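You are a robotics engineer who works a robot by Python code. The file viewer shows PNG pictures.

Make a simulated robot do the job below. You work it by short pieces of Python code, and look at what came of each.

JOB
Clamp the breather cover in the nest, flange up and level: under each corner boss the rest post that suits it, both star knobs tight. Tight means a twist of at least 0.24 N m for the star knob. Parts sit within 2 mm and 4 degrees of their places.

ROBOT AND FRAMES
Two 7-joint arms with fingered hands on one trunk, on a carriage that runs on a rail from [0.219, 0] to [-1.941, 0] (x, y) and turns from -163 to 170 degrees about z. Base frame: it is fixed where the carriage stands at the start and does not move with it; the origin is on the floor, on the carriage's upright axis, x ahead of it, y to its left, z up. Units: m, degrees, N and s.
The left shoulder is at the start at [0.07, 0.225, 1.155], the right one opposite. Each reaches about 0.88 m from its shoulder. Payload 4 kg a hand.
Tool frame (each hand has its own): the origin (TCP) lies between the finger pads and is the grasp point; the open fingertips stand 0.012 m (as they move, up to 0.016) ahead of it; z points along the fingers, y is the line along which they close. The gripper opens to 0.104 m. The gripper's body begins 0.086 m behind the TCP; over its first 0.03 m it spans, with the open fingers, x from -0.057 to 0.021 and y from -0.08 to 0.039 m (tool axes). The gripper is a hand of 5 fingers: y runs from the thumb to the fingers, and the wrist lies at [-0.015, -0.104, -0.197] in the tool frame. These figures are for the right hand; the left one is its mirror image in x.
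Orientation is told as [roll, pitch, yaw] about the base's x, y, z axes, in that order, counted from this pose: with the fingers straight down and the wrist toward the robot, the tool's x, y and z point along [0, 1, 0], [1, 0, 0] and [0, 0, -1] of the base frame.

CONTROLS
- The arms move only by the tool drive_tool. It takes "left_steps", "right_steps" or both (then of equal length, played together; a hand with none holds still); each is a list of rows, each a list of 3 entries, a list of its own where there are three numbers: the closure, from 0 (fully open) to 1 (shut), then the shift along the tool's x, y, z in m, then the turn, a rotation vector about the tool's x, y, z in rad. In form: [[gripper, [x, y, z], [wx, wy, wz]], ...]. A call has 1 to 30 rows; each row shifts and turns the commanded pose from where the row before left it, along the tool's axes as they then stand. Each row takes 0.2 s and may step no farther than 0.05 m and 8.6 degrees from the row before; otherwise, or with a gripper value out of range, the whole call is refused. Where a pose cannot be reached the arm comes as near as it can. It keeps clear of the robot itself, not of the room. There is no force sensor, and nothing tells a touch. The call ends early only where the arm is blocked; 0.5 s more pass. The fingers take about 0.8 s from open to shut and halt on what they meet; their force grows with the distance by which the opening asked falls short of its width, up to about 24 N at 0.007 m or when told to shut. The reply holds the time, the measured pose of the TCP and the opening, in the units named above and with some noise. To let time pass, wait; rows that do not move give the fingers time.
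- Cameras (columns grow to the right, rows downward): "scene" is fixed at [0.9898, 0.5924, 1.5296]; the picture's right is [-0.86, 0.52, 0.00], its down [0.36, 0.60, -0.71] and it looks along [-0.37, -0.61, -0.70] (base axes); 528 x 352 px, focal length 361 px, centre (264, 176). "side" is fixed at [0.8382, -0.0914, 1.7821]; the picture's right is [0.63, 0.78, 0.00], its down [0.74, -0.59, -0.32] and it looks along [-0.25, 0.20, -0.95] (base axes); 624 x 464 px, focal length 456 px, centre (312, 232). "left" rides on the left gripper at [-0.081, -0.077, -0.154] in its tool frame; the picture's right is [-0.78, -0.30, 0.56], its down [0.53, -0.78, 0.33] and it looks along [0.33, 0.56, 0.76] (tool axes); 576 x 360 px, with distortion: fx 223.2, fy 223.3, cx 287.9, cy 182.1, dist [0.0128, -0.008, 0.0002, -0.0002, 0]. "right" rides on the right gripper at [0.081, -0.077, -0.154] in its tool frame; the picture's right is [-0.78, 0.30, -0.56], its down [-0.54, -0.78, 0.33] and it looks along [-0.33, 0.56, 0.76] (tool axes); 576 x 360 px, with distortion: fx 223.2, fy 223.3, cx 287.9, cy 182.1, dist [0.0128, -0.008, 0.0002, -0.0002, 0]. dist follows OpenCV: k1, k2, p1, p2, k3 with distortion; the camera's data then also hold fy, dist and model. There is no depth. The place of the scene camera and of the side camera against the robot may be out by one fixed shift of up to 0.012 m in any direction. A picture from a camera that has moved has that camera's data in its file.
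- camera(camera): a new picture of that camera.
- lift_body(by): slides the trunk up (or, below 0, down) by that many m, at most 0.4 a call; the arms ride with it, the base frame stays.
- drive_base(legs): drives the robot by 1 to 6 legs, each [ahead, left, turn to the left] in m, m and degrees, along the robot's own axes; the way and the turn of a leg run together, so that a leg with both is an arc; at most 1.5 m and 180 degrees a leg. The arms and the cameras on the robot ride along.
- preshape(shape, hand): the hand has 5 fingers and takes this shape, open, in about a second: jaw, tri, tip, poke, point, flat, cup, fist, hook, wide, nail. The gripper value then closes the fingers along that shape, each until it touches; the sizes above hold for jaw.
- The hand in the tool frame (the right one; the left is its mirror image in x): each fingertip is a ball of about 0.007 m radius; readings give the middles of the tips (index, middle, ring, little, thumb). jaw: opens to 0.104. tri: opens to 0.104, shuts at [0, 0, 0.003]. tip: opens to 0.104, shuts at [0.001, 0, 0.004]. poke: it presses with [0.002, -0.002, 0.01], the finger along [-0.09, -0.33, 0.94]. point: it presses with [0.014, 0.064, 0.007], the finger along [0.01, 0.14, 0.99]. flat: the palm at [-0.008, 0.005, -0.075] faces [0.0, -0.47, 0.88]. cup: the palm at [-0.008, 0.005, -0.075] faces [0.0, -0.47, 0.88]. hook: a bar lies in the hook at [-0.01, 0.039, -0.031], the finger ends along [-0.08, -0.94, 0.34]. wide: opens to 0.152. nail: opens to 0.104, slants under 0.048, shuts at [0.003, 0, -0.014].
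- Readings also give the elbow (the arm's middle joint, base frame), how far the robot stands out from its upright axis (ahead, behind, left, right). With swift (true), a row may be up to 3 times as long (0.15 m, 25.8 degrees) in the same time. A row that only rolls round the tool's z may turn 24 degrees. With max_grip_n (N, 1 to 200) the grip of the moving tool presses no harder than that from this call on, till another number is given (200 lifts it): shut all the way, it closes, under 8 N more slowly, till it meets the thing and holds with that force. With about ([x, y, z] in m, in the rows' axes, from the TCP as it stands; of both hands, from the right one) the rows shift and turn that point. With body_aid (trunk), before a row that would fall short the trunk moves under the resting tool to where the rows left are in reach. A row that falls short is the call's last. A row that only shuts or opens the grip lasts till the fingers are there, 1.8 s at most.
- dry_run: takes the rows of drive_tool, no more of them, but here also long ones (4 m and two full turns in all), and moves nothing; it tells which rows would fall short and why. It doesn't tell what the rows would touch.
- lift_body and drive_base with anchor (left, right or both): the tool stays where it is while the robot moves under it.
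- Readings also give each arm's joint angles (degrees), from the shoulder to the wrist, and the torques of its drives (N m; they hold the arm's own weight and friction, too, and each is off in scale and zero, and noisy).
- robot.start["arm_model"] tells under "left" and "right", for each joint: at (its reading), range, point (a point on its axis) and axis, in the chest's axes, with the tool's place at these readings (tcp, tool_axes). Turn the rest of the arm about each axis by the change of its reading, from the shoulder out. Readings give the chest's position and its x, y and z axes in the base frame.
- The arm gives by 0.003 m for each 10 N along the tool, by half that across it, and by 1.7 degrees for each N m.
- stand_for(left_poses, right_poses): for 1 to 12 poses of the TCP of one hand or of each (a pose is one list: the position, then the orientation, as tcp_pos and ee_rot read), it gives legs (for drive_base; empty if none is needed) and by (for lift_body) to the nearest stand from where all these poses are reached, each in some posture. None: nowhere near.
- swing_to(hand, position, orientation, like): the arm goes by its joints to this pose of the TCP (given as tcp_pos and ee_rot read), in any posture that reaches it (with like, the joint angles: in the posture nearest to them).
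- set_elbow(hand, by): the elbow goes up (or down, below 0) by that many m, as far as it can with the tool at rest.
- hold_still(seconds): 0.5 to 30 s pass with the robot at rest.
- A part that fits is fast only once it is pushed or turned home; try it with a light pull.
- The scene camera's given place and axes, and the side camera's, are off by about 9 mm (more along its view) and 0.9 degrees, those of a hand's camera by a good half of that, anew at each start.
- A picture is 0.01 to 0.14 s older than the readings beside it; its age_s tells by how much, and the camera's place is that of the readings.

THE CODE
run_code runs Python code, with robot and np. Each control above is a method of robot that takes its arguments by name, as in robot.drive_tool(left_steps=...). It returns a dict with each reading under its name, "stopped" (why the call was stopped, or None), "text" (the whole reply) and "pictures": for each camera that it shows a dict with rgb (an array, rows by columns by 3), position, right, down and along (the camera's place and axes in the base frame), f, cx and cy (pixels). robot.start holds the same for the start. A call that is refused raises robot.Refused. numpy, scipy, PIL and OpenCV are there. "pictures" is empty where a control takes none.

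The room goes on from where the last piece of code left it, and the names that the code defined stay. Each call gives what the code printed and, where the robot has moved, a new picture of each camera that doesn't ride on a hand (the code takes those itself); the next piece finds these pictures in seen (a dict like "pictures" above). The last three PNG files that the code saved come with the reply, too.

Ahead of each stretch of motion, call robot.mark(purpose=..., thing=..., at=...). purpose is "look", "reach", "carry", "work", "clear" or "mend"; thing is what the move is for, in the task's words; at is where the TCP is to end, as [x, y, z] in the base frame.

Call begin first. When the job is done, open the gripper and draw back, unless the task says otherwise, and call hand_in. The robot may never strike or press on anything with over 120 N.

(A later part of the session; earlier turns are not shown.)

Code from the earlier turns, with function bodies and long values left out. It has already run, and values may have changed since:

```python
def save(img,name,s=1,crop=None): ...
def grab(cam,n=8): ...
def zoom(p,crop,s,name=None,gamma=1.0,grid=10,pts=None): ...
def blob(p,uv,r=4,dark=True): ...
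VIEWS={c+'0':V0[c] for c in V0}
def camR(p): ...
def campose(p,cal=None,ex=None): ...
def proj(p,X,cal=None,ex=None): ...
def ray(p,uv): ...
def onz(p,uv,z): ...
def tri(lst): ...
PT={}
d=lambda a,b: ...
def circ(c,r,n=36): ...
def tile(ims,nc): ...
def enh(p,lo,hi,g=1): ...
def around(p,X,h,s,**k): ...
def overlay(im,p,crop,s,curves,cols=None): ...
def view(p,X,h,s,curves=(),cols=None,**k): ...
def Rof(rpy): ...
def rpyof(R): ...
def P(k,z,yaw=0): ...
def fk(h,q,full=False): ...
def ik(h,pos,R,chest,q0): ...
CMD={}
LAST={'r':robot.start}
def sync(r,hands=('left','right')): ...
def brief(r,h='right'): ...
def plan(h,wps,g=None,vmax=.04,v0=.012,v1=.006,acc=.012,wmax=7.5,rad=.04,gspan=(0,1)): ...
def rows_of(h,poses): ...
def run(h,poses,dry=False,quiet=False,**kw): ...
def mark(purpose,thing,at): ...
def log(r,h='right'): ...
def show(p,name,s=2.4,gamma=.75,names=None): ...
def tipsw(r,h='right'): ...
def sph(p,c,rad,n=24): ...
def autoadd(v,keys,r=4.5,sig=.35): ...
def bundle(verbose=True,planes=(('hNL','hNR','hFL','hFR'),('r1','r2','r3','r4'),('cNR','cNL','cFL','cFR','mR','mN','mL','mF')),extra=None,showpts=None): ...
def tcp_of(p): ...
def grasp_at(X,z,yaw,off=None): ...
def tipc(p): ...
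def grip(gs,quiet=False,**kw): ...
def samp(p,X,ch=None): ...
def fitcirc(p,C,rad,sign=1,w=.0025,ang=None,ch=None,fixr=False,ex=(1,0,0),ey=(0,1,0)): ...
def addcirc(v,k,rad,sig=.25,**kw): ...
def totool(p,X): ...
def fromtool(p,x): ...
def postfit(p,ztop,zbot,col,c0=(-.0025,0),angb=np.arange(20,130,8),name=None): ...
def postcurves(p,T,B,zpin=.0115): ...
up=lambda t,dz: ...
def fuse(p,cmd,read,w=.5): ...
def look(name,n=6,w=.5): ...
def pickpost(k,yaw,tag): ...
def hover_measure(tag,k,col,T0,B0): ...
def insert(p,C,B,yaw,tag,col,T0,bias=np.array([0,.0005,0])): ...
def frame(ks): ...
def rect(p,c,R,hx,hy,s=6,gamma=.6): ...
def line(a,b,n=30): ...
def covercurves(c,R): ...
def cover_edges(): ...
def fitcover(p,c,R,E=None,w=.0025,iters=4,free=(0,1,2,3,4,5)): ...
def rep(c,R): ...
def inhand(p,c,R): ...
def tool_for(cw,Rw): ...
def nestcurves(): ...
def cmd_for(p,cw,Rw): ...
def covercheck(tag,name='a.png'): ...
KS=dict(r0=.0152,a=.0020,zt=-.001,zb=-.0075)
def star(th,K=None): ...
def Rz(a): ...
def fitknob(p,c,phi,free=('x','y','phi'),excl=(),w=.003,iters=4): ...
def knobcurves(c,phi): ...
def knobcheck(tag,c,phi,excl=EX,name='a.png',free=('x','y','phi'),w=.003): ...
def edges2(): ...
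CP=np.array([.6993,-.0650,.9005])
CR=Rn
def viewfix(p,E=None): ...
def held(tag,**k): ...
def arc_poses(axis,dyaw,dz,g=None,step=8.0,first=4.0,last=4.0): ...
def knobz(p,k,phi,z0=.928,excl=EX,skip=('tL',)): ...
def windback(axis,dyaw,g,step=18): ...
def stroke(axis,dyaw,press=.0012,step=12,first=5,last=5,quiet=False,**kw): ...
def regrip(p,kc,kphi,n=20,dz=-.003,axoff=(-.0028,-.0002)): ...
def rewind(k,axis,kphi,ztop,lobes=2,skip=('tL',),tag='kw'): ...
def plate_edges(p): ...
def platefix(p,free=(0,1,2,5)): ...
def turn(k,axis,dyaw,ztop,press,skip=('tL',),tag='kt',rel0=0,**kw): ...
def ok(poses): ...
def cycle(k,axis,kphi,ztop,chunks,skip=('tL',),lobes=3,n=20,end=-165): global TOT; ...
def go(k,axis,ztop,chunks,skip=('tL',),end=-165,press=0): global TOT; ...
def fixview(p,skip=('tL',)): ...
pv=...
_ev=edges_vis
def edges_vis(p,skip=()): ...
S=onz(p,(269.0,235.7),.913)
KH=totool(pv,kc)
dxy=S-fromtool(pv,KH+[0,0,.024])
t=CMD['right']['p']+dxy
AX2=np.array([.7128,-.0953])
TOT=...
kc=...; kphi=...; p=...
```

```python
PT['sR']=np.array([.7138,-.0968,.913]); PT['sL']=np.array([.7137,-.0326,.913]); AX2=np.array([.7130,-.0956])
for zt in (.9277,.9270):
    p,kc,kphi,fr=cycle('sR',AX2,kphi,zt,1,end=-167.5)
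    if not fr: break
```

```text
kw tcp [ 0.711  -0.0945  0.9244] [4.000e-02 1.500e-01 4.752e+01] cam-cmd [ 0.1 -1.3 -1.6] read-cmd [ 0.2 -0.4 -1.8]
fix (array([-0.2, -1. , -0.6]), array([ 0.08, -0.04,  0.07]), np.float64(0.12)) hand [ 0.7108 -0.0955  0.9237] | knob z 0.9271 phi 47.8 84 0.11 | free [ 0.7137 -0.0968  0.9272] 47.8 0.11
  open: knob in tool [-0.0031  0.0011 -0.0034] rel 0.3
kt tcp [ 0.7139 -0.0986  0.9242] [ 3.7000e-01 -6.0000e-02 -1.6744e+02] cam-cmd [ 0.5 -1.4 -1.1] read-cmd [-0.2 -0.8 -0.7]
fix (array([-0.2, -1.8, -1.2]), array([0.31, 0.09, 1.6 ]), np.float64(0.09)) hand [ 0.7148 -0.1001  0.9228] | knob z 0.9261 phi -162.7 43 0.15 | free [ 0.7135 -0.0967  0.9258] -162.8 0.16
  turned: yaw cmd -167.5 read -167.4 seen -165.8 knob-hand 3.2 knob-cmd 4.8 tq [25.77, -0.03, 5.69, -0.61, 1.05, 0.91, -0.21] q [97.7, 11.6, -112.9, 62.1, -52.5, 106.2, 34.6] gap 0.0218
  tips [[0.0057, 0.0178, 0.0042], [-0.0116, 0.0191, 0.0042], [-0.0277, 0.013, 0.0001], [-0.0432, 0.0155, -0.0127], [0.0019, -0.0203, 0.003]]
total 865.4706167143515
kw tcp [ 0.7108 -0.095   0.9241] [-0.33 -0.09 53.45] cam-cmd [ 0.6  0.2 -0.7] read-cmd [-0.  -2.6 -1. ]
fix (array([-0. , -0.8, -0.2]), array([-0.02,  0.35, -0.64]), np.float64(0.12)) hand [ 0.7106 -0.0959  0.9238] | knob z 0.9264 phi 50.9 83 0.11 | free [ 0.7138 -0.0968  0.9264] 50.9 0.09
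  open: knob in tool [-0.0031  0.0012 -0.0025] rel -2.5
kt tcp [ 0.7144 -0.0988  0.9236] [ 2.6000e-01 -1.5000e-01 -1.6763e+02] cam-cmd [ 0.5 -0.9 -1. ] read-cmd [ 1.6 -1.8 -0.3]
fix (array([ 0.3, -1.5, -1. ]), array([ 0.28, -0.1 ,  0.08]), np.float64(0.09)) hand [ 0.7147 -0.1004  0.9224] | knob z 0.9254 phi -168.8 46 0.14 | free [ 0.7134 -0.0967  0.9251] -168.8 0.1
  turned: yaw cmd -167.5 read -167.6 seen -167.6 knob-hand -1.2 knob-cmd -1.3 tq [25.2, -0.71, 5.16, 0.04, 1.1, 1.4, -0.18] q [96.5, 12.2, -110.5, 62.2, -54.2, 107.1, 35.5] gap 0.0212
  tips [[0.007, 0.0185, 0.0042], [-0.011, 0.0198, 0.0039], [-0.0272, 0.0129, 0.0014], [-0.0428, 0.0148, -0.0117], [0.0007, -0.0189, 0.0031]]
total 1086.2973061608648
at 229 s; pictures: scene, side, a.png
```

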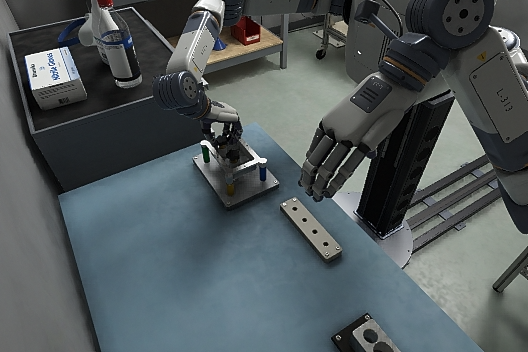

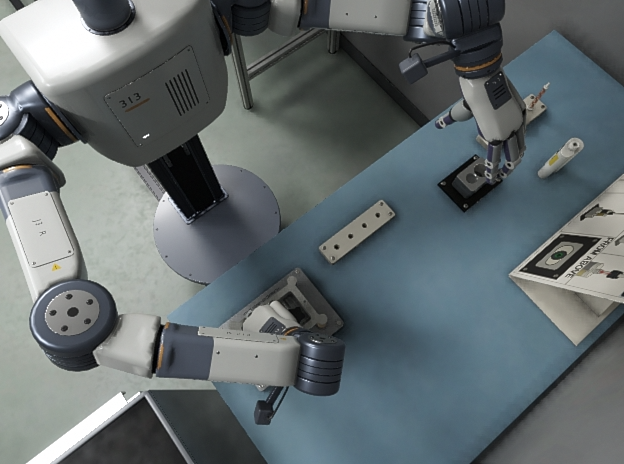

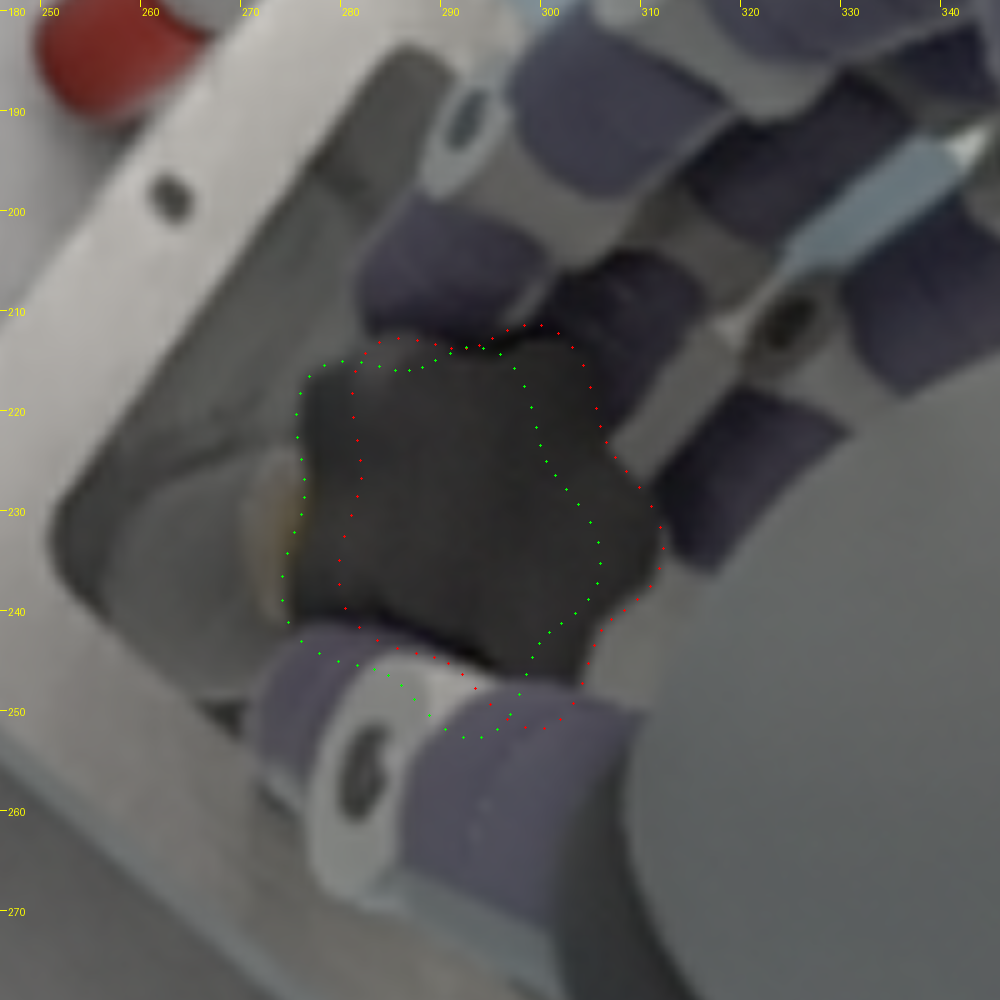

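```python
p,kc,kphi,fr=cycle('sR',AX2,kphi,.9262,2,end=-167.5)
```

```text
kw tcp [ 0.711  -0.0946  0.9235] [ 4.000e-02 -1.000e-02  4.727e+01] cam-cmd [ 0.6  0.7 -0.8] read-cmd [ 0.  -2.6 -0.2]
fix (array([-0.1, -1.2, -0.7]), array([-0.15, -0.02, -0.26]), np.float64(0.15)) hand [ 0.7107 -0.0958  0.9229] | knob z 0.9256 phi 46.6 84 0.13 | free [ 0.7135 -0.097   0.926 ] 46.7 0.11
  open: knob in tool [-0.0029  0.0014 -0.0028] rel -0.7
kt tcp [ 0.7154 -0.0946  0.9229] [ 1.000e-02  1.100e-01 -6.028e+01] cam-cmd [ 1.  -1.2  0.5] read-cmd [ 0.2 -0.9 -1. ]
fix (array([-0.1, -0.5, -0.8]), array([0.11, 0.32, 0.61]), np.float64(0.08)) hand [ 0.7157 -0.0949  0.922 ] | knob z 0.9252 phi -59.4 47 0.21 | free [ 0.7138 -0.0971  0.925 ] -59.5 0.15
  turned: yaw cmd -60.1 read -60.3 seen -59.7 knob-hand 0.3 knob-cmd 0.7 tq [22.93, 0.69, 6.27, -0.34, -0.17, 0.98, -0.23] q [102.2, 17.2, -111.6, 100.3, -104.3, 99.5, -38.1] gap 0.0227
  tips [[0.0066, 0.0186, 0.0034], [-0.0112, 0.0188, 0.0039], [-0.0275, 0.0141, 0.0003], [-0.0431, 0.0166, -0.0127], [0.0009, -0.0203, 0.0021]]
kt tcp [ 0.714  -0.099   0.9228] [-0.0000e+00 -1.4000e-01 -1.6805e+02] cam-cmd [ 0.7 -1.6 -1. ] read-cmd [ 0.1 -1.9 -0.2]
fix (array([ 0.6, -0.9, -1.1]), array([ 0.31, -0.21,  0.31]), np.float64(0.08)) hand [ 0.7148 -0.0999  0.9216] | knob z 0.9249 phi -166.5 46 0.11 | free [ 0.7134 -0.0964  0.9242] -166.5 0.09
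  turned: yaw cmd -167.5 read -168.0 seen -167.7 knob-hand 1.3 knob-cmd 1.0 tq [26.11, 0.14, 5.08, -0.74, 0.57, 1.34, -0.09] q [95.9, 12.3, -110.0, 61.9, -54.5, 107.1, 35.5] gap 0.0223
  tips [[0.0063, 0.0178, 0.0042], [-0.0112, 0.0188, 0.0039], [-0.0275, 0.0141, 0.0003], [-0.0427, 0.0156, -0.0122], [-0.0003, -0.0195, 0.0028]]
total 1301.0074348439873
at 241 s; pictures: scene, side, a.png
```

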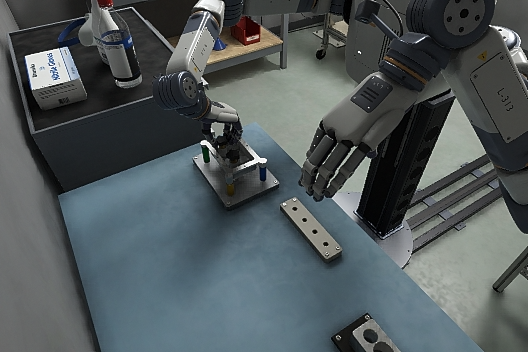

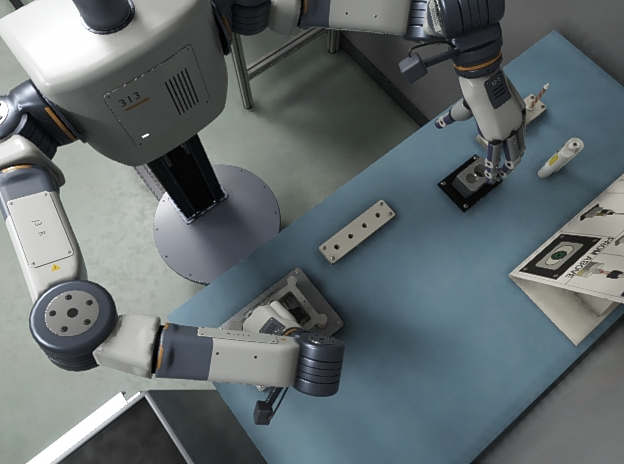

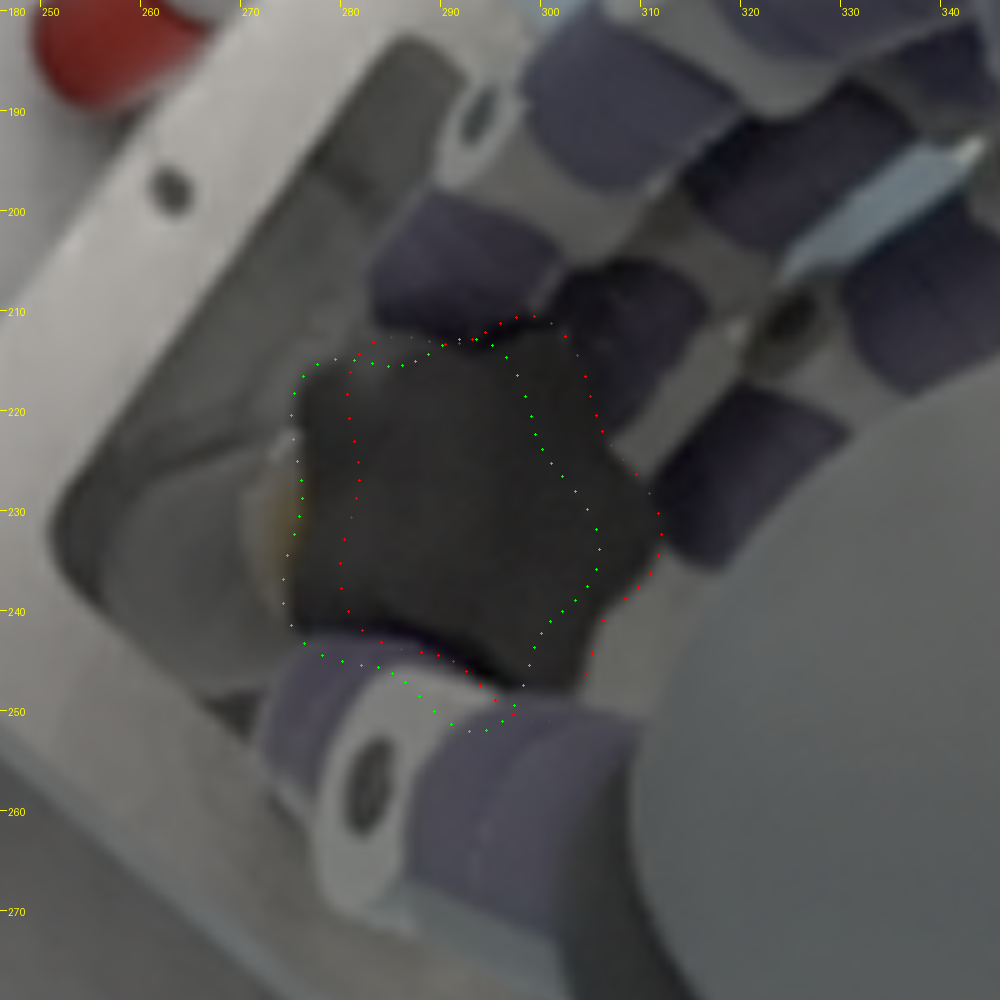

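```python
p,kc,kphi,fr=cycle('sR',AX2,kphi,.9248,6,n=24,end=-167.5)
```

```text
kw tcp [ 0.7105 -0.0946  0.9221] [4.00e-02 4.00e-02 4.97e+01] cam-cmd [-1.  -0.8 -0.8] read-cmd [-0.5 -1.2  0.1]
fix (array([-0.5, -0.6, -0.6]), array([ 0.18,  0.03, -0.23]), np.float64(0.12)) hand [ 0.7099 -0.0954  0.9215] | knob z 0.9249 phi 49.1 84 0.11 | free [ 0.7134 -0.0969  0.9255] 49.3 0.1
  open: knob in tool [-0.0039  0.0014 -0.0035] rel -0.6
kt tcp [ 0.7115 -0.0932  0.9214] [ 0.3  -0.45 13.  ] cam-cmd [-0.9 -0.2 -1.1] read-cmd [-1.5  0.  -0.2]
fix (array([-0.4, -0. , -0.2]), array([-0.14,  0.02,  0.  ]), np.float64(0.06)) hand [ 0.7111 -0.0932  0.9212] | knob z 0.9248 phi 12.4 48 0.13 | free [ 0.7108 -0.0931  0.9329] 13.5 0.45
  turned: yaw cmd 13.4 read 13.0 seen 13.0 knob-hand -0.6 knob-cmd -0.9 tq [21.94, -0.47, 6.21, -2.37, -1.08, 0.48, -0.28] q [108.7, 37.0, -119.8, 118.0, -125.7, 55.7, -96.6] gap 0.0219
  tips [[0.0061, 0.0196, 0.0036], [-0.0112, 0.0219, 0.0041], [-0.0269, 0.0148, 0.0008], [-0.0417, 0.0165, -0.0116], [0.0009, -0.0183, 0.0032]]
kt tcp [ 0.7138 -0.0928  0.9214] [  0.39  -0.4  -23.02] cam-cmd [ 0.2  1.6 -1.5] read-cmd [ 0.2 -0.1  0.2]
fix (array([-0.4,  0.5,  0.1]), array([0.11, 0.03, 0.82]), np.float64(0.15)) hand [ 0.7138 -0.0921  0.9215] | knob z 0.9252 phi -21.3 43 0.11 | free [ 0.7135 -0.0964  0.9257] -21.1 0.1
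  turned: yaw cmd -22.8 read -23.0 seen -22.2 knob-hand 0.9 knob-cmd 1.5 tq [22.57, 2.01, 5.04, -1.78, -0.6, 1.75, -0.42] q [106.3, 26.2, -116.3, 113.8, -119.9, 80.8, -63.2] gap 0.0214
  tips [[0.0066, 0.0174, 0.004], [-0.0112, 0.0219, 0.0041], [-0.0269, 0.0148, 0.0008], [-0.0417, 0.0165, -0.0116], [-0.0003, -0.0178, 0.003]]
kt tcp [ 0.7154 -0.0938  0.9213] [  0.35  -0.09 -59.32] cam-cmd [-0.1  1.1 -0.8] read-cmd [ 1.4 -0.3 -0.8]
fix (array([ 0.6,  0.5, -0.6]), array([0.09, 0.28, 0.74]), np.float64(0.1)) hand [ 0.7165 -0.0931  0.9206] | knob z 0.9244 phi -56.9 44 0.17 | free [ 0.7137 -0.0971  0.924 ] -56.8 0.15
  turned: yaw cmd -59.0 read -59.3 seen -58.6 knob-hand 1.6 knob-cmd 2.0 tq [22.13, 1.89, 4.11, -0.88, 0.14, 2.14, -0.46] q [102.5, 17.0, -112.2, 100.7, -104.8, 98.7, -38.3] gap 0.0215
  tips [[0.0066, 0.0174, 0.004], [-0.0108, 0.0206, 0.0034], [-0.0269, 0.0148, 0.0008], [-0.0417, 0.0165, -0.0116], [-0.0001, -0.0192, 0.003]]
kt tcp [ 0.7169 -0.0956  0.9215] [ 3.500e-01  7.000e-02 -9.502e+01] cam-cmd [ 2.4  0.1 -0.3] read-cmd [ 2.7 -0.2 -0.6]
fix (array([-0.7, -1.7, -2.1]), array([-0.94,  0.7 ,  2.63]), np.float64(0.09)) hand [ 0.7179 -0.0961  0.9196] | knob z 0.9241 phi -90.3 42 0.19 | free [ 0.7194 -0.0943  0.9338] -90.6 0.34
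  turned: yaw cmd -95.2 read -95.0 seen -92.4 knob-hand 2.0 knob-cmd 4.8 tq [23.3, 1.2, 4.34, 0.36, 0.49, 1.88, -0.33] q [101.2, 10.7, -112.5, 84.4, -86.5, 106.8, -15.3] gap 0.0214
  tips [[0.0066, 0.0174, 0.004], [-0.0108, 0.0206, 0.0034], [-0.0269, 0.0148, 0.0008], [-0.0417, 0.0165, -0.0116], [-0.0001, -0.0192, 0.003]]
kt tcp [ 0.7165 -0.098   0.9215] [   0.44   -0.17 -131.45] cam-cmd [ 2.1 -1.3 -0.6] read-cmd [ 3.  -2.3 -0.2]
fix (array([ 2. , -1.3, -0.7]), array([-0.06, -0.06,  0.36]), np.float64(0.12)) hand [ 0.7187 -0.0992  0.9208] | knob z 0.9248 phi -120.9 37 0.19 | free [ 0.7136 -0.0969  0.9246] -120.7 0.14
  turned: yaw cmd -131.3 read -131.5 seen -131.1 knob-hand 10.2 knob-cmd 10.4 tq [23.39, 0.1, 5.04, 0.42, 1.6, 1.59, -0.19] q [99.5, 8.3, -113.7, 69.0, -68.1, 109.8, 7.9] gap 0.0214
  tips [[0.006, 0.0166, 0.0048], [-0.0104, 0.0216, 0.0039], [-0.0269, 0.0148, 0.0008], [-0.0417, 0.0165, -0.0116], [-0.0032, -0.0186, 0.0036]]
LAG 10.176051662798912
total 1481.8689716276226
at 254 s; pictures: scene, side, a.png
```

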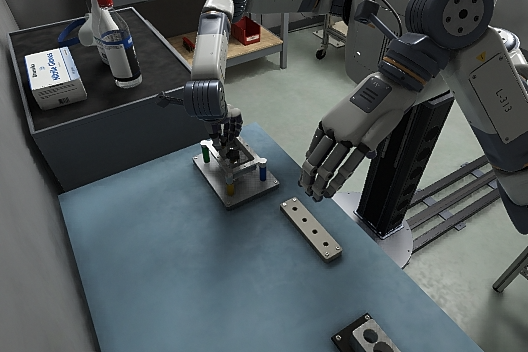

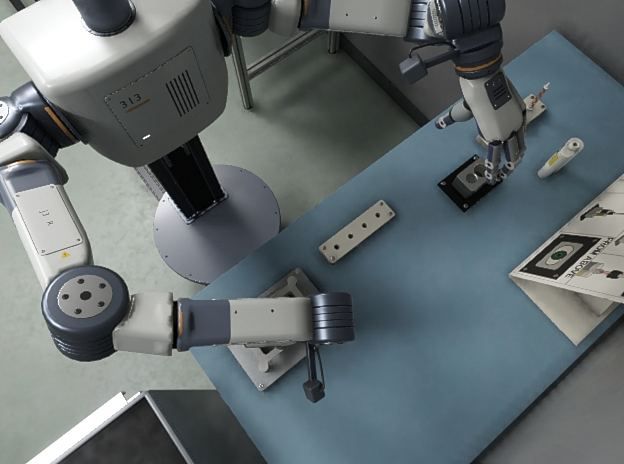

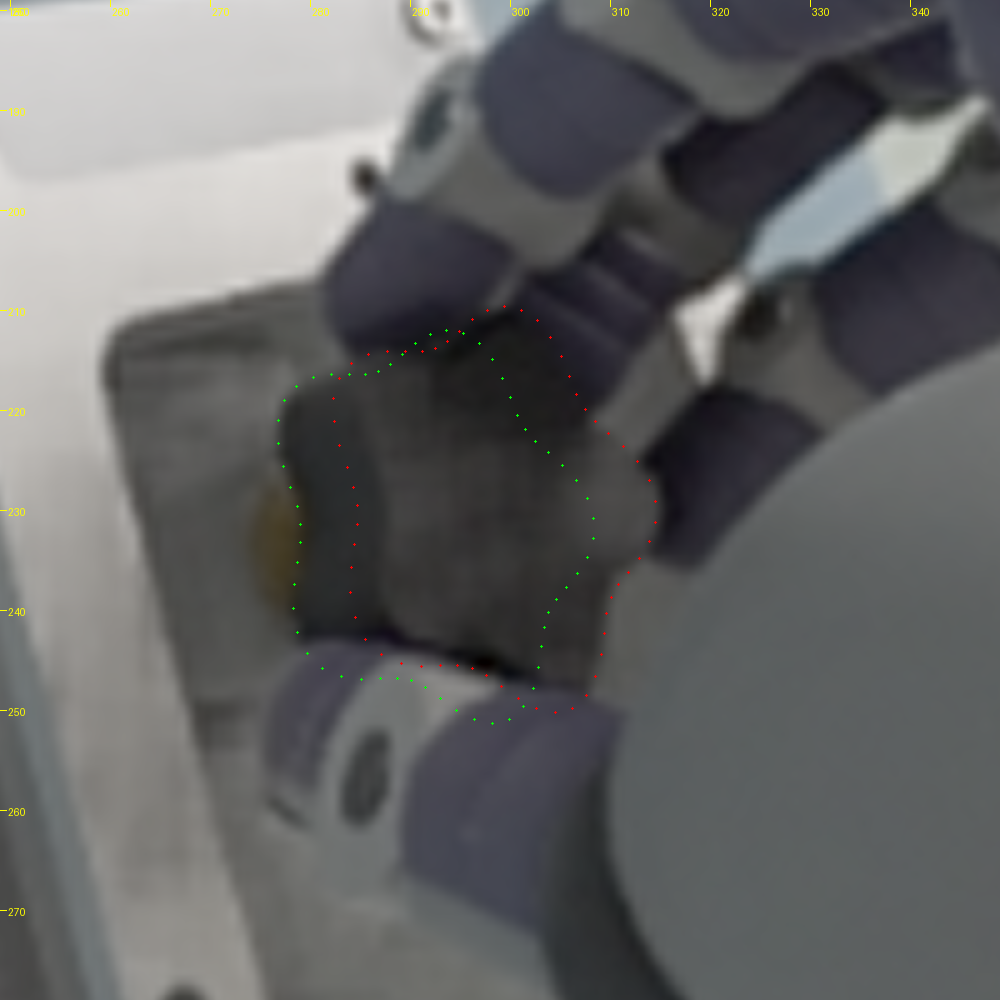

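```python
KT=TOT-10.4  # knob's own total turn
pw,kc,kphi=rewind('sR',np.array([.7136,-.0960]),kphi,.9246,lobes=1); AX2=np.array([.7136,-.0960]); brief(LAST['r'])
ph0=kphi
view(pw,kc,50,10,knobcurves(kc,kphi),gamma=.55).save('a.png')
```

```text
kw tcp [ 0.7149 -0.0946  0.9211] [ 2.000e-02  1.000e-01 -4.904e+01] cam-cmd [-0.3 -0.6 -2.5] read-cmd [-1.5 -1.5 -1.8]
fix (array([ 0.7, -0.6, -0. ]), array([-0.17,  0.25,  0.09]), np.float64(0.15)) hand [ 0.7157 -0.0951  0.9211] | knob z 0.9247 phi -49.2 84 0.23 | free [ 0.714  -0.0967  0.9249] -49.2 0.14
  open: knob in tool [-0.0026 -0.     -0.0037] rel -0.1
t 256.9 stopped None tcp [0.7139, -0.0956, 0.9203] [-0.1, 0.1, -49.1] gap 0.0477 cmd [ 0.7154 -0.0941  0.9221] [  0.    0.  -48.9]
 q [108.7, 17.2, -119.2, 104.9, -104.9, 89.0, -44.0] tq [24.53, 0.48, 5.5, -1.45, -0.56, 0.71, -0.29] elbow [0.565, -0.3077, 1.258] chest [0.1813, -0.0006, 1.159]
 tips [[0.0062, 0.031, 0.0041], [-0.011, 0.0311, 0.0045], [-0.0265, 0.0311, 0.0016], [-0.043, 0.033, -0.0118], [-0.0001, -0.031, 0.003]]
at 257 s; pictures: scene, side, a.png
```

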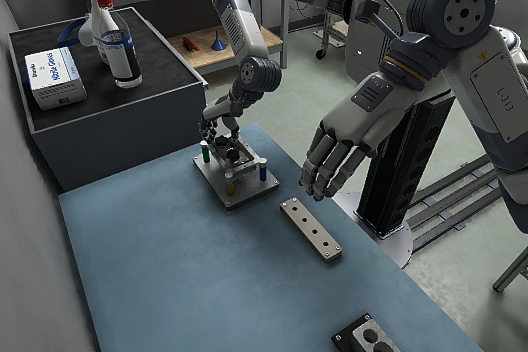

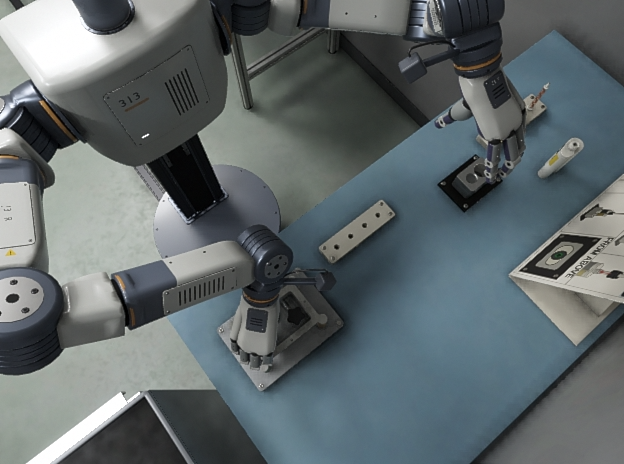

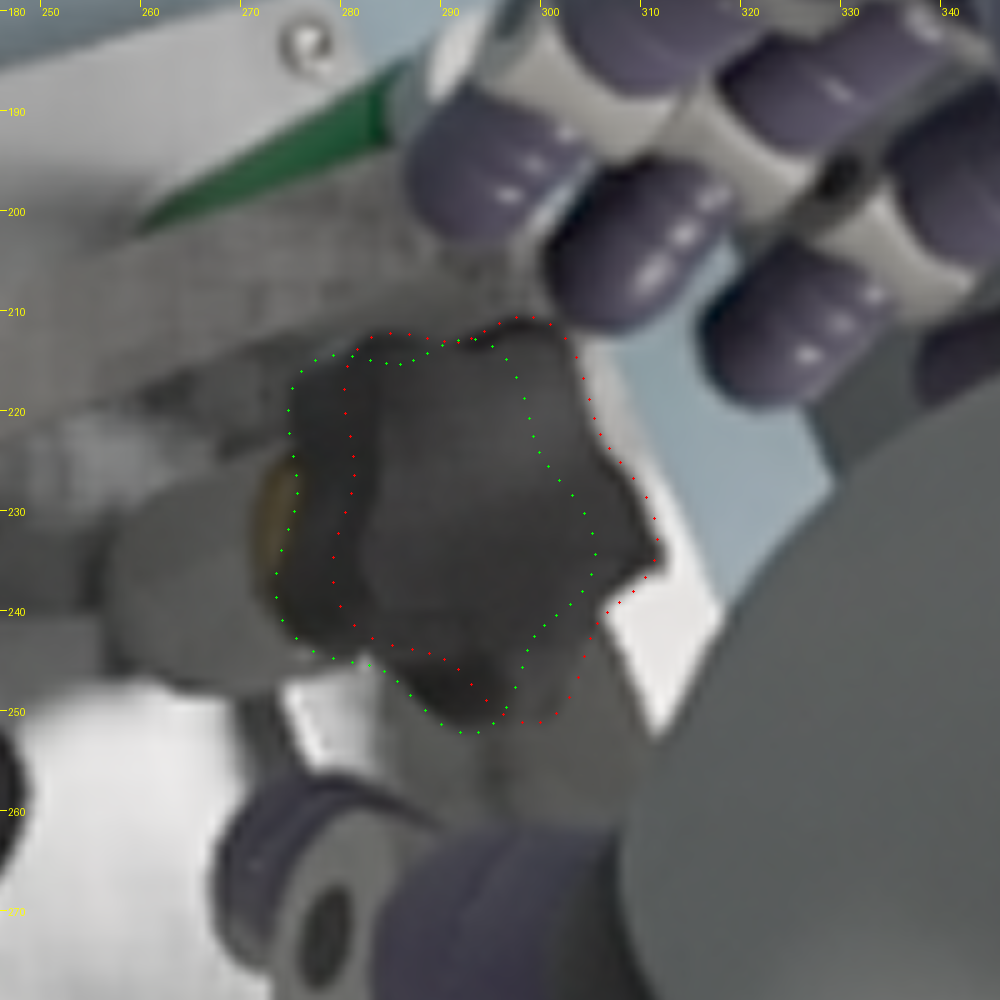

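```python
import inspect
mark('work','star knob',CMD['right']['p'])
r=grip([1.0],quiet=True,max_grip_n=24)
print('gap',r['right_finger_gap'],'tq',r['right_joint torques'],r['right_fingertips'])
p,kc,kphi=turn('sR',AX2,-28,.9246,0,rel0=9,step=6,first=4,last=4)
view(p,kc,50,10,knobcurves(kc,kphi),gamma=.55).save('a.png')
```

```text
gap 0.0218 tq [24.0, 1.41, 5.62, -1.47, -0.69, 0.94, -0.23] [[0.0066, 0.0195, 0.004], [-0.0115, 0.0189, 0.0038], [-0.0271, 0.0116, -0.0002], [-0.0426, 0.0153, -0.0124], [-0.0003, -0.0201, 0.0017]]
kt tcp [ 0.7161 -0.0955  0.9218] [ 1.400e-01  2.000e-02 -7.675e+01] cam-cmd [ 0.3 -0.7 -0.4] read-cmd [-0.2 -0.8 -0.6]
fix (array([ 1.2,  0.3, -1. ]), array([0.41, 0.3 , 0.03]), np.float64(0.09)) hand [ 0.7174 -0.0953  0.9206] | knob z 0.9246 phi -60.8 48 0.41 | free [ 0.7132 -0.0991  0.9219] -55.6 0.38
  turned: yaw cmd -76.9 read -76.7 seen -76.7 knob-hand 15.9 knob-cmd 16.1 tq [24.58, 1.5, 3.91, -1.06, 0.01, 1.89, -0.09] q [106.2, 11.6, -117.5, 92.7, -91.3, 98.8, -27.1] gap 0.0201
  tips [[0.007, 0.0172, 0.004], [-0.0115, 0.0189, 0.0038], [-0.0271, 0.0116, -0.0002], [-0.0419, 0.0142, -0.0115], [-0.0032, -0.0205, 0.0019]]
at 261 s; pictures: scene, side, a.png
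```

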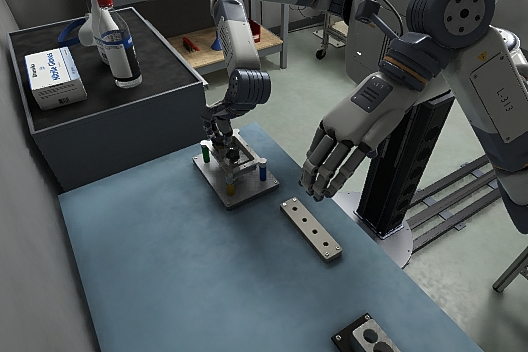

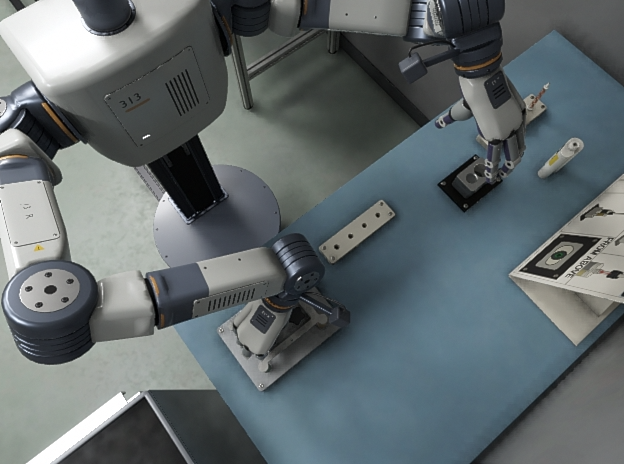

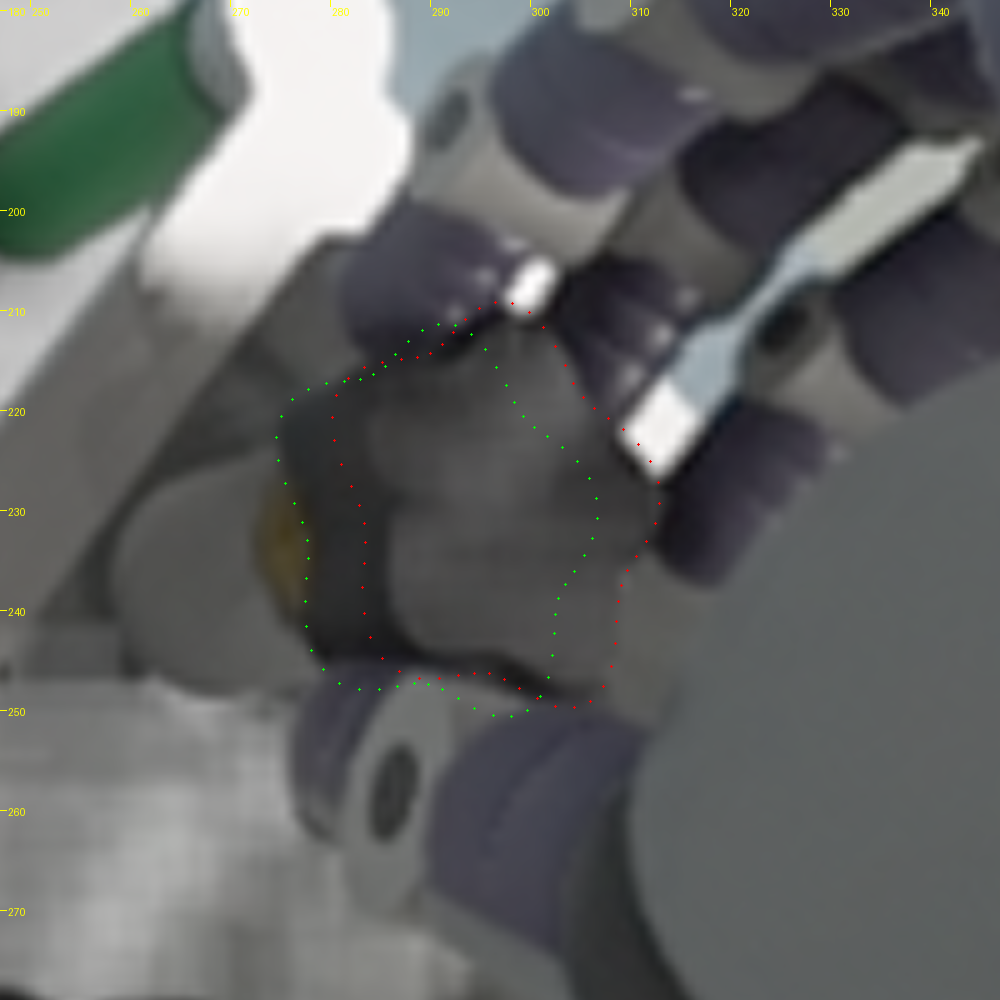

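```python
r=robot.camera(camera='right'); print([k for k in r.keys()])
print(r['text'])
```

```text
['stopped', 'text', 'taken', 'pictures']
taken
at 261 s; pictures: none, as the robot has not moved
```

```python
print(list(VIEWS.keys()))
T=[];Y=[]
for i in range(3):
    r=robot.hold_still(seconds=0.5); T.append(r['right_joint torques']); Y.append(r['right_ee_rot'])
print(np.array(T)); print(np.array(Y), rpyof(CMD['right']['R'])); print(r['right_fingertips'], r['right_finger_gap'])
print(r['text'])
```

```text
['scene0', 'side0', 'left0', 'right0', 'left1', 'right1', 'r2', 'r3', 'r4', 'r5', 'r6', 'r7', 'ya', 'yb', 'yc', 'yd', 'b0', 'ba', 'bb', 'bc', 'bd', 'g0', 'ga', 'gb', 'gc', 'gd', 'c0', 'c1', 'c2', 'c3', 'c4', 'c5', 'c6', 'c7', 'k20', 'k21', 'k22', 'k23', 'k24', 'k25', 'k26', 'k27', 'k28', 'k29', 'kw', 'kt', 'kL', 'k10', 'k11', 'k12', 'k13', 'k14']
[[ 2.397e+01  1.770e+00  4.630e+00 -1.260e+00 -1.000e-01  1.330e+00
  -8.000e-02]
 [ 2.392e+01  2.160e+00  4.610e+00 -1.070e+00 -1.000e-01  1.240e+00
  -3.000e-02]
 [ 2.420e+01  1.770e+00  5.050e+00 -1.770e+00 -1.400e-01  1.260e+00
   1.000e-02]]
[[  0.1  -0.2 -76.6]
 [  0.   -0.2 -76.6]
 [  0.   -0.2 -76.6]] [  0.           0.         -76.91965756]
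[[0.007, 0.0172, 0.004], [-0.0126, 0.0193, 0.0044], [-0.0271, 0.0116, -0.0002], [-0.0419, 0.0142, -0.0115], [0.0006, -0.0203, 0.0029]] 0.0201
clock: 262.0
left_tcp_pos: [0.7079, 0.3173, 1.1614]
left_ee_rot: [0.0, 0.0, 0.3]
left_finger_gap: 0.1035
left_shape: jaw
left_fingertips: [[-0.0055, 0.0587, 0.0026], [0.0115, 0.0587, 0.0037], [0.0282, 0.0595, 0.0008], [0.0427, 0.0569, -0.0189], [0.0007, -0.0588, 0.0021]]
left_joint angles: [74.6, 52.5, -29.7, 108.2, 65.3, -111.0, 34.9]
left_joint torques: [15.63, 1.96, 5.28, 0.01, -0.53, 0.51, -0.02]
left_elbow: [0.461, 0.4883, 1.1179]
right_tcp_pos: [0.7155, -0.0963, 0.9215]
right_ee_rot: [0.0, -0.2, -76.6]
right_finger_gap: 0.0201
right_shape: jaw
right_fingertips: [[0.007, 0.0172, 0.004], [-0.0126, 0.0193, 0.0044], [-0.0271, 0.0116, -0.0002], [-0.0419, 0.0142, -0.0115], [0.0006, -0.0203, 0.0029]]
right_joint angles: [106.2, 11.6, -117.6, 92.8, -91.4, 98.8, -27.1]
right_joint torques: [24.2, 1.77, 5.05, -1.77, -0.14, 1.26, 0.01]
right_elbow: [0.5768, -0.2777, 1.2449]
trunk travel left (down, up): [-0.655, 0.285]
robot x, y, heading: [0.1776, 0.0017, 0.2]
stands out: [0.604, 2.341, 0.57, 0.346]
chest position: [0.1811, 0.0007, 1.1581]
chest axes: [[1.0, 0.0014, -0.0001], [-0.0014, 1.0, -0.0003], [0.0001, 0.0003, 1.0]]
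at 262 s; pictures: scene, side
```

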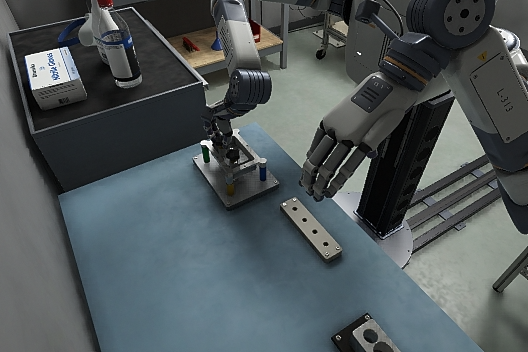

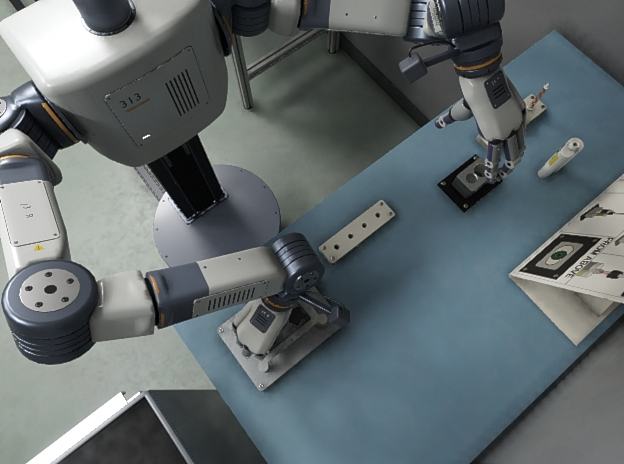

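```python
LAST['r']=r
p=look('kt2'); kc,kphi=knobz(p,'sR',-64,z0=.9246)
print(p['yawv'])
view(p,kc,50,10,knobcurves(kc,kphi),gamma=.55).save('a.png')
print(KS)
for k in ('kL','kt'):
    q=VIEWS[k]['read']; print(k,q['right_fingertips'],q['right_finger_gap'],q['right_joint torques'],q['right_joint angles'],q['right_ee_rot'])
```

```text
kt2 tcp [ 0.716  -0.0956  0.9215] [  0.14  -0.22 -76.53] cam-cmd [ 0.2 -0.6 -2. ] read-cmd [-0.6 -1.2 -0.6]
fix (array([ 0.8, -0. , -0.7]), array([ 0.38,  0.22, -0.04]), np.float64(0.1)) hand [ 0.7169 -0.0958  0.9205] | knob z 0.9244 phi -65.2 41 0.3 | free [ 0.7129 -0.0973  0.923 ] -64.7 0.23
-76.57036330756974
{'r0': 0.0158, 'a': 0.00195, 'zt': -0.001, 'zb': -0.0098}
kL [[0.0062, 0.03, 0.0043], [-0.011, 0.0311, 0.0045], [-0.0271, 0.0311, -0.0002], [-0.0427, 0.033, -0.0121], [0.0003, -0.032, 0.0033]] 0.0478 [25.22, 1.14, 4.94, -2.08, -0.24, 0.83, -0.17] [105.7, -0.2, -113.2, 72.3, -74.7, 110.1, -12.4] [-0.2, 0.0, -102.0]
kt [[0.007, 0.0172, 0.004], [-0.0115, 0.0189, 0.0038], [-0.0271, 0.0116, -0.0002], [-0.0419, 0.0142, -0.0115], [-0.0032, -0.0205, 0.0019]] 0.0201 [24.58, 1.5, 3.91, -1.06, 0.01, 1.89, -0.09] [106.2, 11.6, -117.5, 92.7, -91.3, 98.8, -27.1] [0.0, 0.1, -76.6]
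at 262 s; pictures: a.png
```

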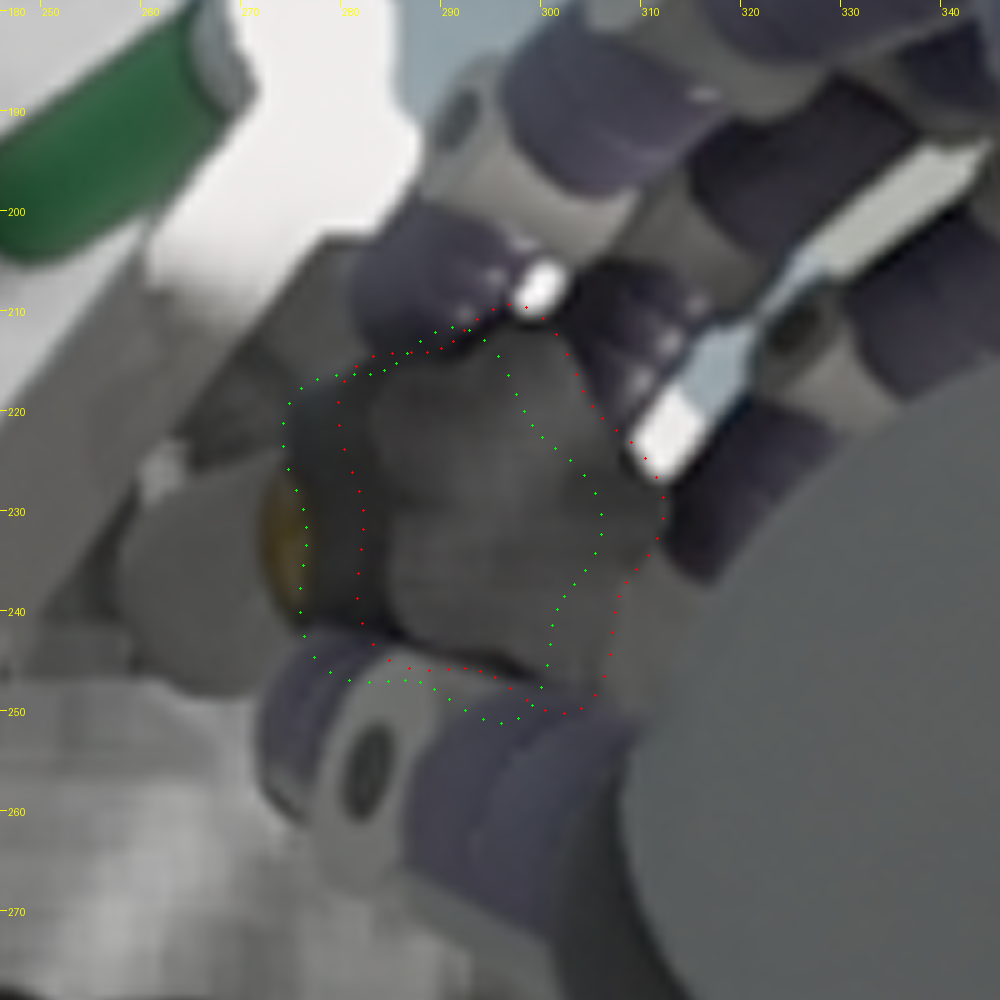

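```python
p,kc,kphi=turn('sR',AX2,-10,.9245,0,rel0=11,step=3,first=2.5,last=2.5)
view(p,kc,50,10,knobcurves(kc,kphi),gamma=.55).save('a.png')
print(LAST['r']['right_ee_rot'])
```

```text
kt tcp [ 0.7167 -0.0961  0.9214] [  0.18  -0.12 -86.48] cam-cmd [ 1.5 -0.3 -1.8] read-cmd [ 0.5 -1.8 -1.2]
fix (array([-0.4, -0.5, -0.7]), array([0.28, 0.28, 1.14]), np.float64(0.12)) hand [ 0.717  -0.0964  0.9204] | knob z 0.9244 phi -73.4 39 0.22 | free [ 0.7136 -0.0966  0.9242] -72.9 0.21
  turned: yaw cmd -86.9 read -86.5 seen -85.3 knob-hand 11.9 knob-cmd 13.5 tq [23.78, 1.7, 4.72, -1.59, -0.05, 1.6, 0.05] q [105.0, 10.4, -116.9, 88.3, -87.0, 101.8, -21.0] gap 0.0201
  tips [[0.007, 0.0172, 0.004], [-0.0126, 0.0193, 0.0044], [-0.0271, 0.0116, -0.0002], [-0.0419, 0.0142, -0.0115], [0.0006, -0.0203, 0.0029]]
[0.1, -0.3, -86.5]
at 263 s; pictures: scene, side, a.png
```

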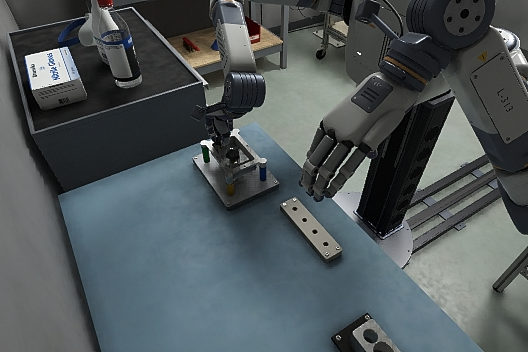

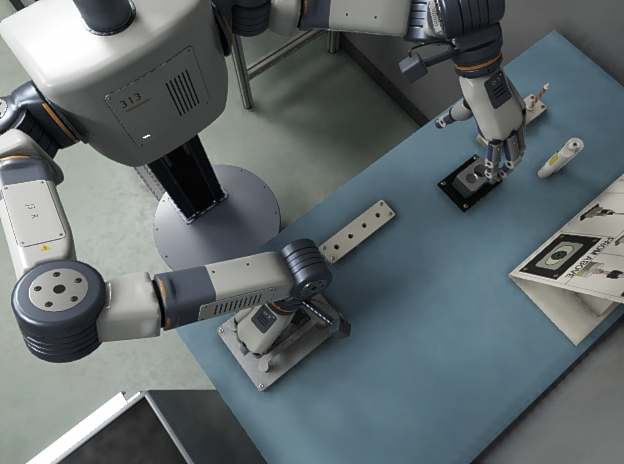

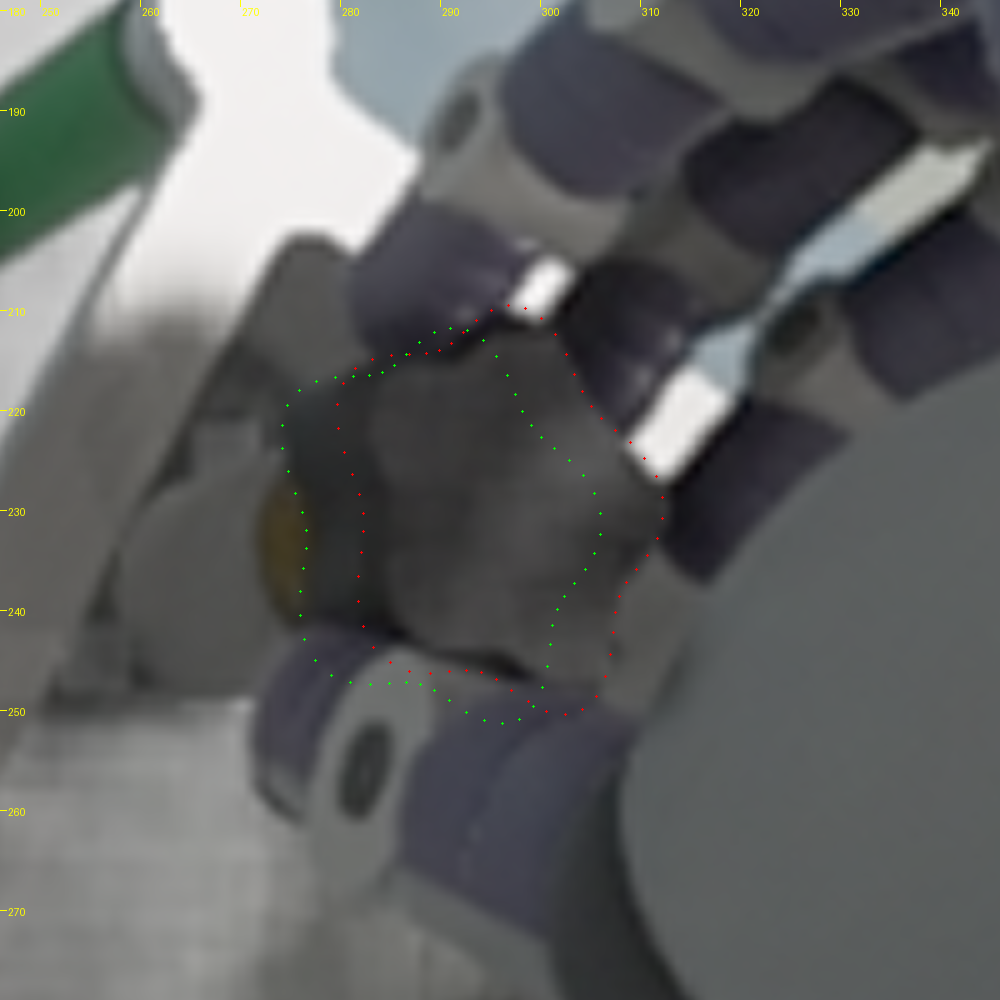

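```python
p,kc,kphi=turn('sR',AX2,-10,.9244,0,rel0=12,step=3,first=2.5,last=2.5)
view(p,kc,50,10,knobcurves(kc,kphi),gamma=.55).save('a.png')
print(LAST['r']['right_ee_rot'])
```

```text
kt tcp [ 0.7168 -0.0966  0.9215] [  0.24  -0.26 -96.41] cam-cmd [ 0.2 -0.8 -1.9] read-cmd [ 1.8 -1.3 -0.8]
fix (array([ 0.2, -0.3, -0.2]), array([0.92, 0.09, 0.74]), np.float64(0.13)) hand [ 0.7174 -0.0969  0.9208] | knob z 0.925 phi -80.8 38 0.28 | free [ 0.7149 -0.0984  0.9256] -74.5 0.66
  turned: yaw cmd -96.9 read -96.4 seen -95.7 knob-hand 14.9 knob-cmd 16.2 tq [23.91, 2.04, 4.16, -1.53, 0.13, 1.55, 0.03] q [103.6, 9.4, -116.2, 83.6, -82.7, 104.4, -15.1] gap 0.0198
  tips [[0.007, 0.0172, 0.004], [-0.0126, 0.0193, 0.0044], [-0.0271, 0.0116, -0.0002], [-0.0419, 0.0142, -0.0115], [0.0006, -0.0203, 0.0029]]
[0.3, -0.2, -96.3]
at 264 s; pictures: scene, side, a.png
```

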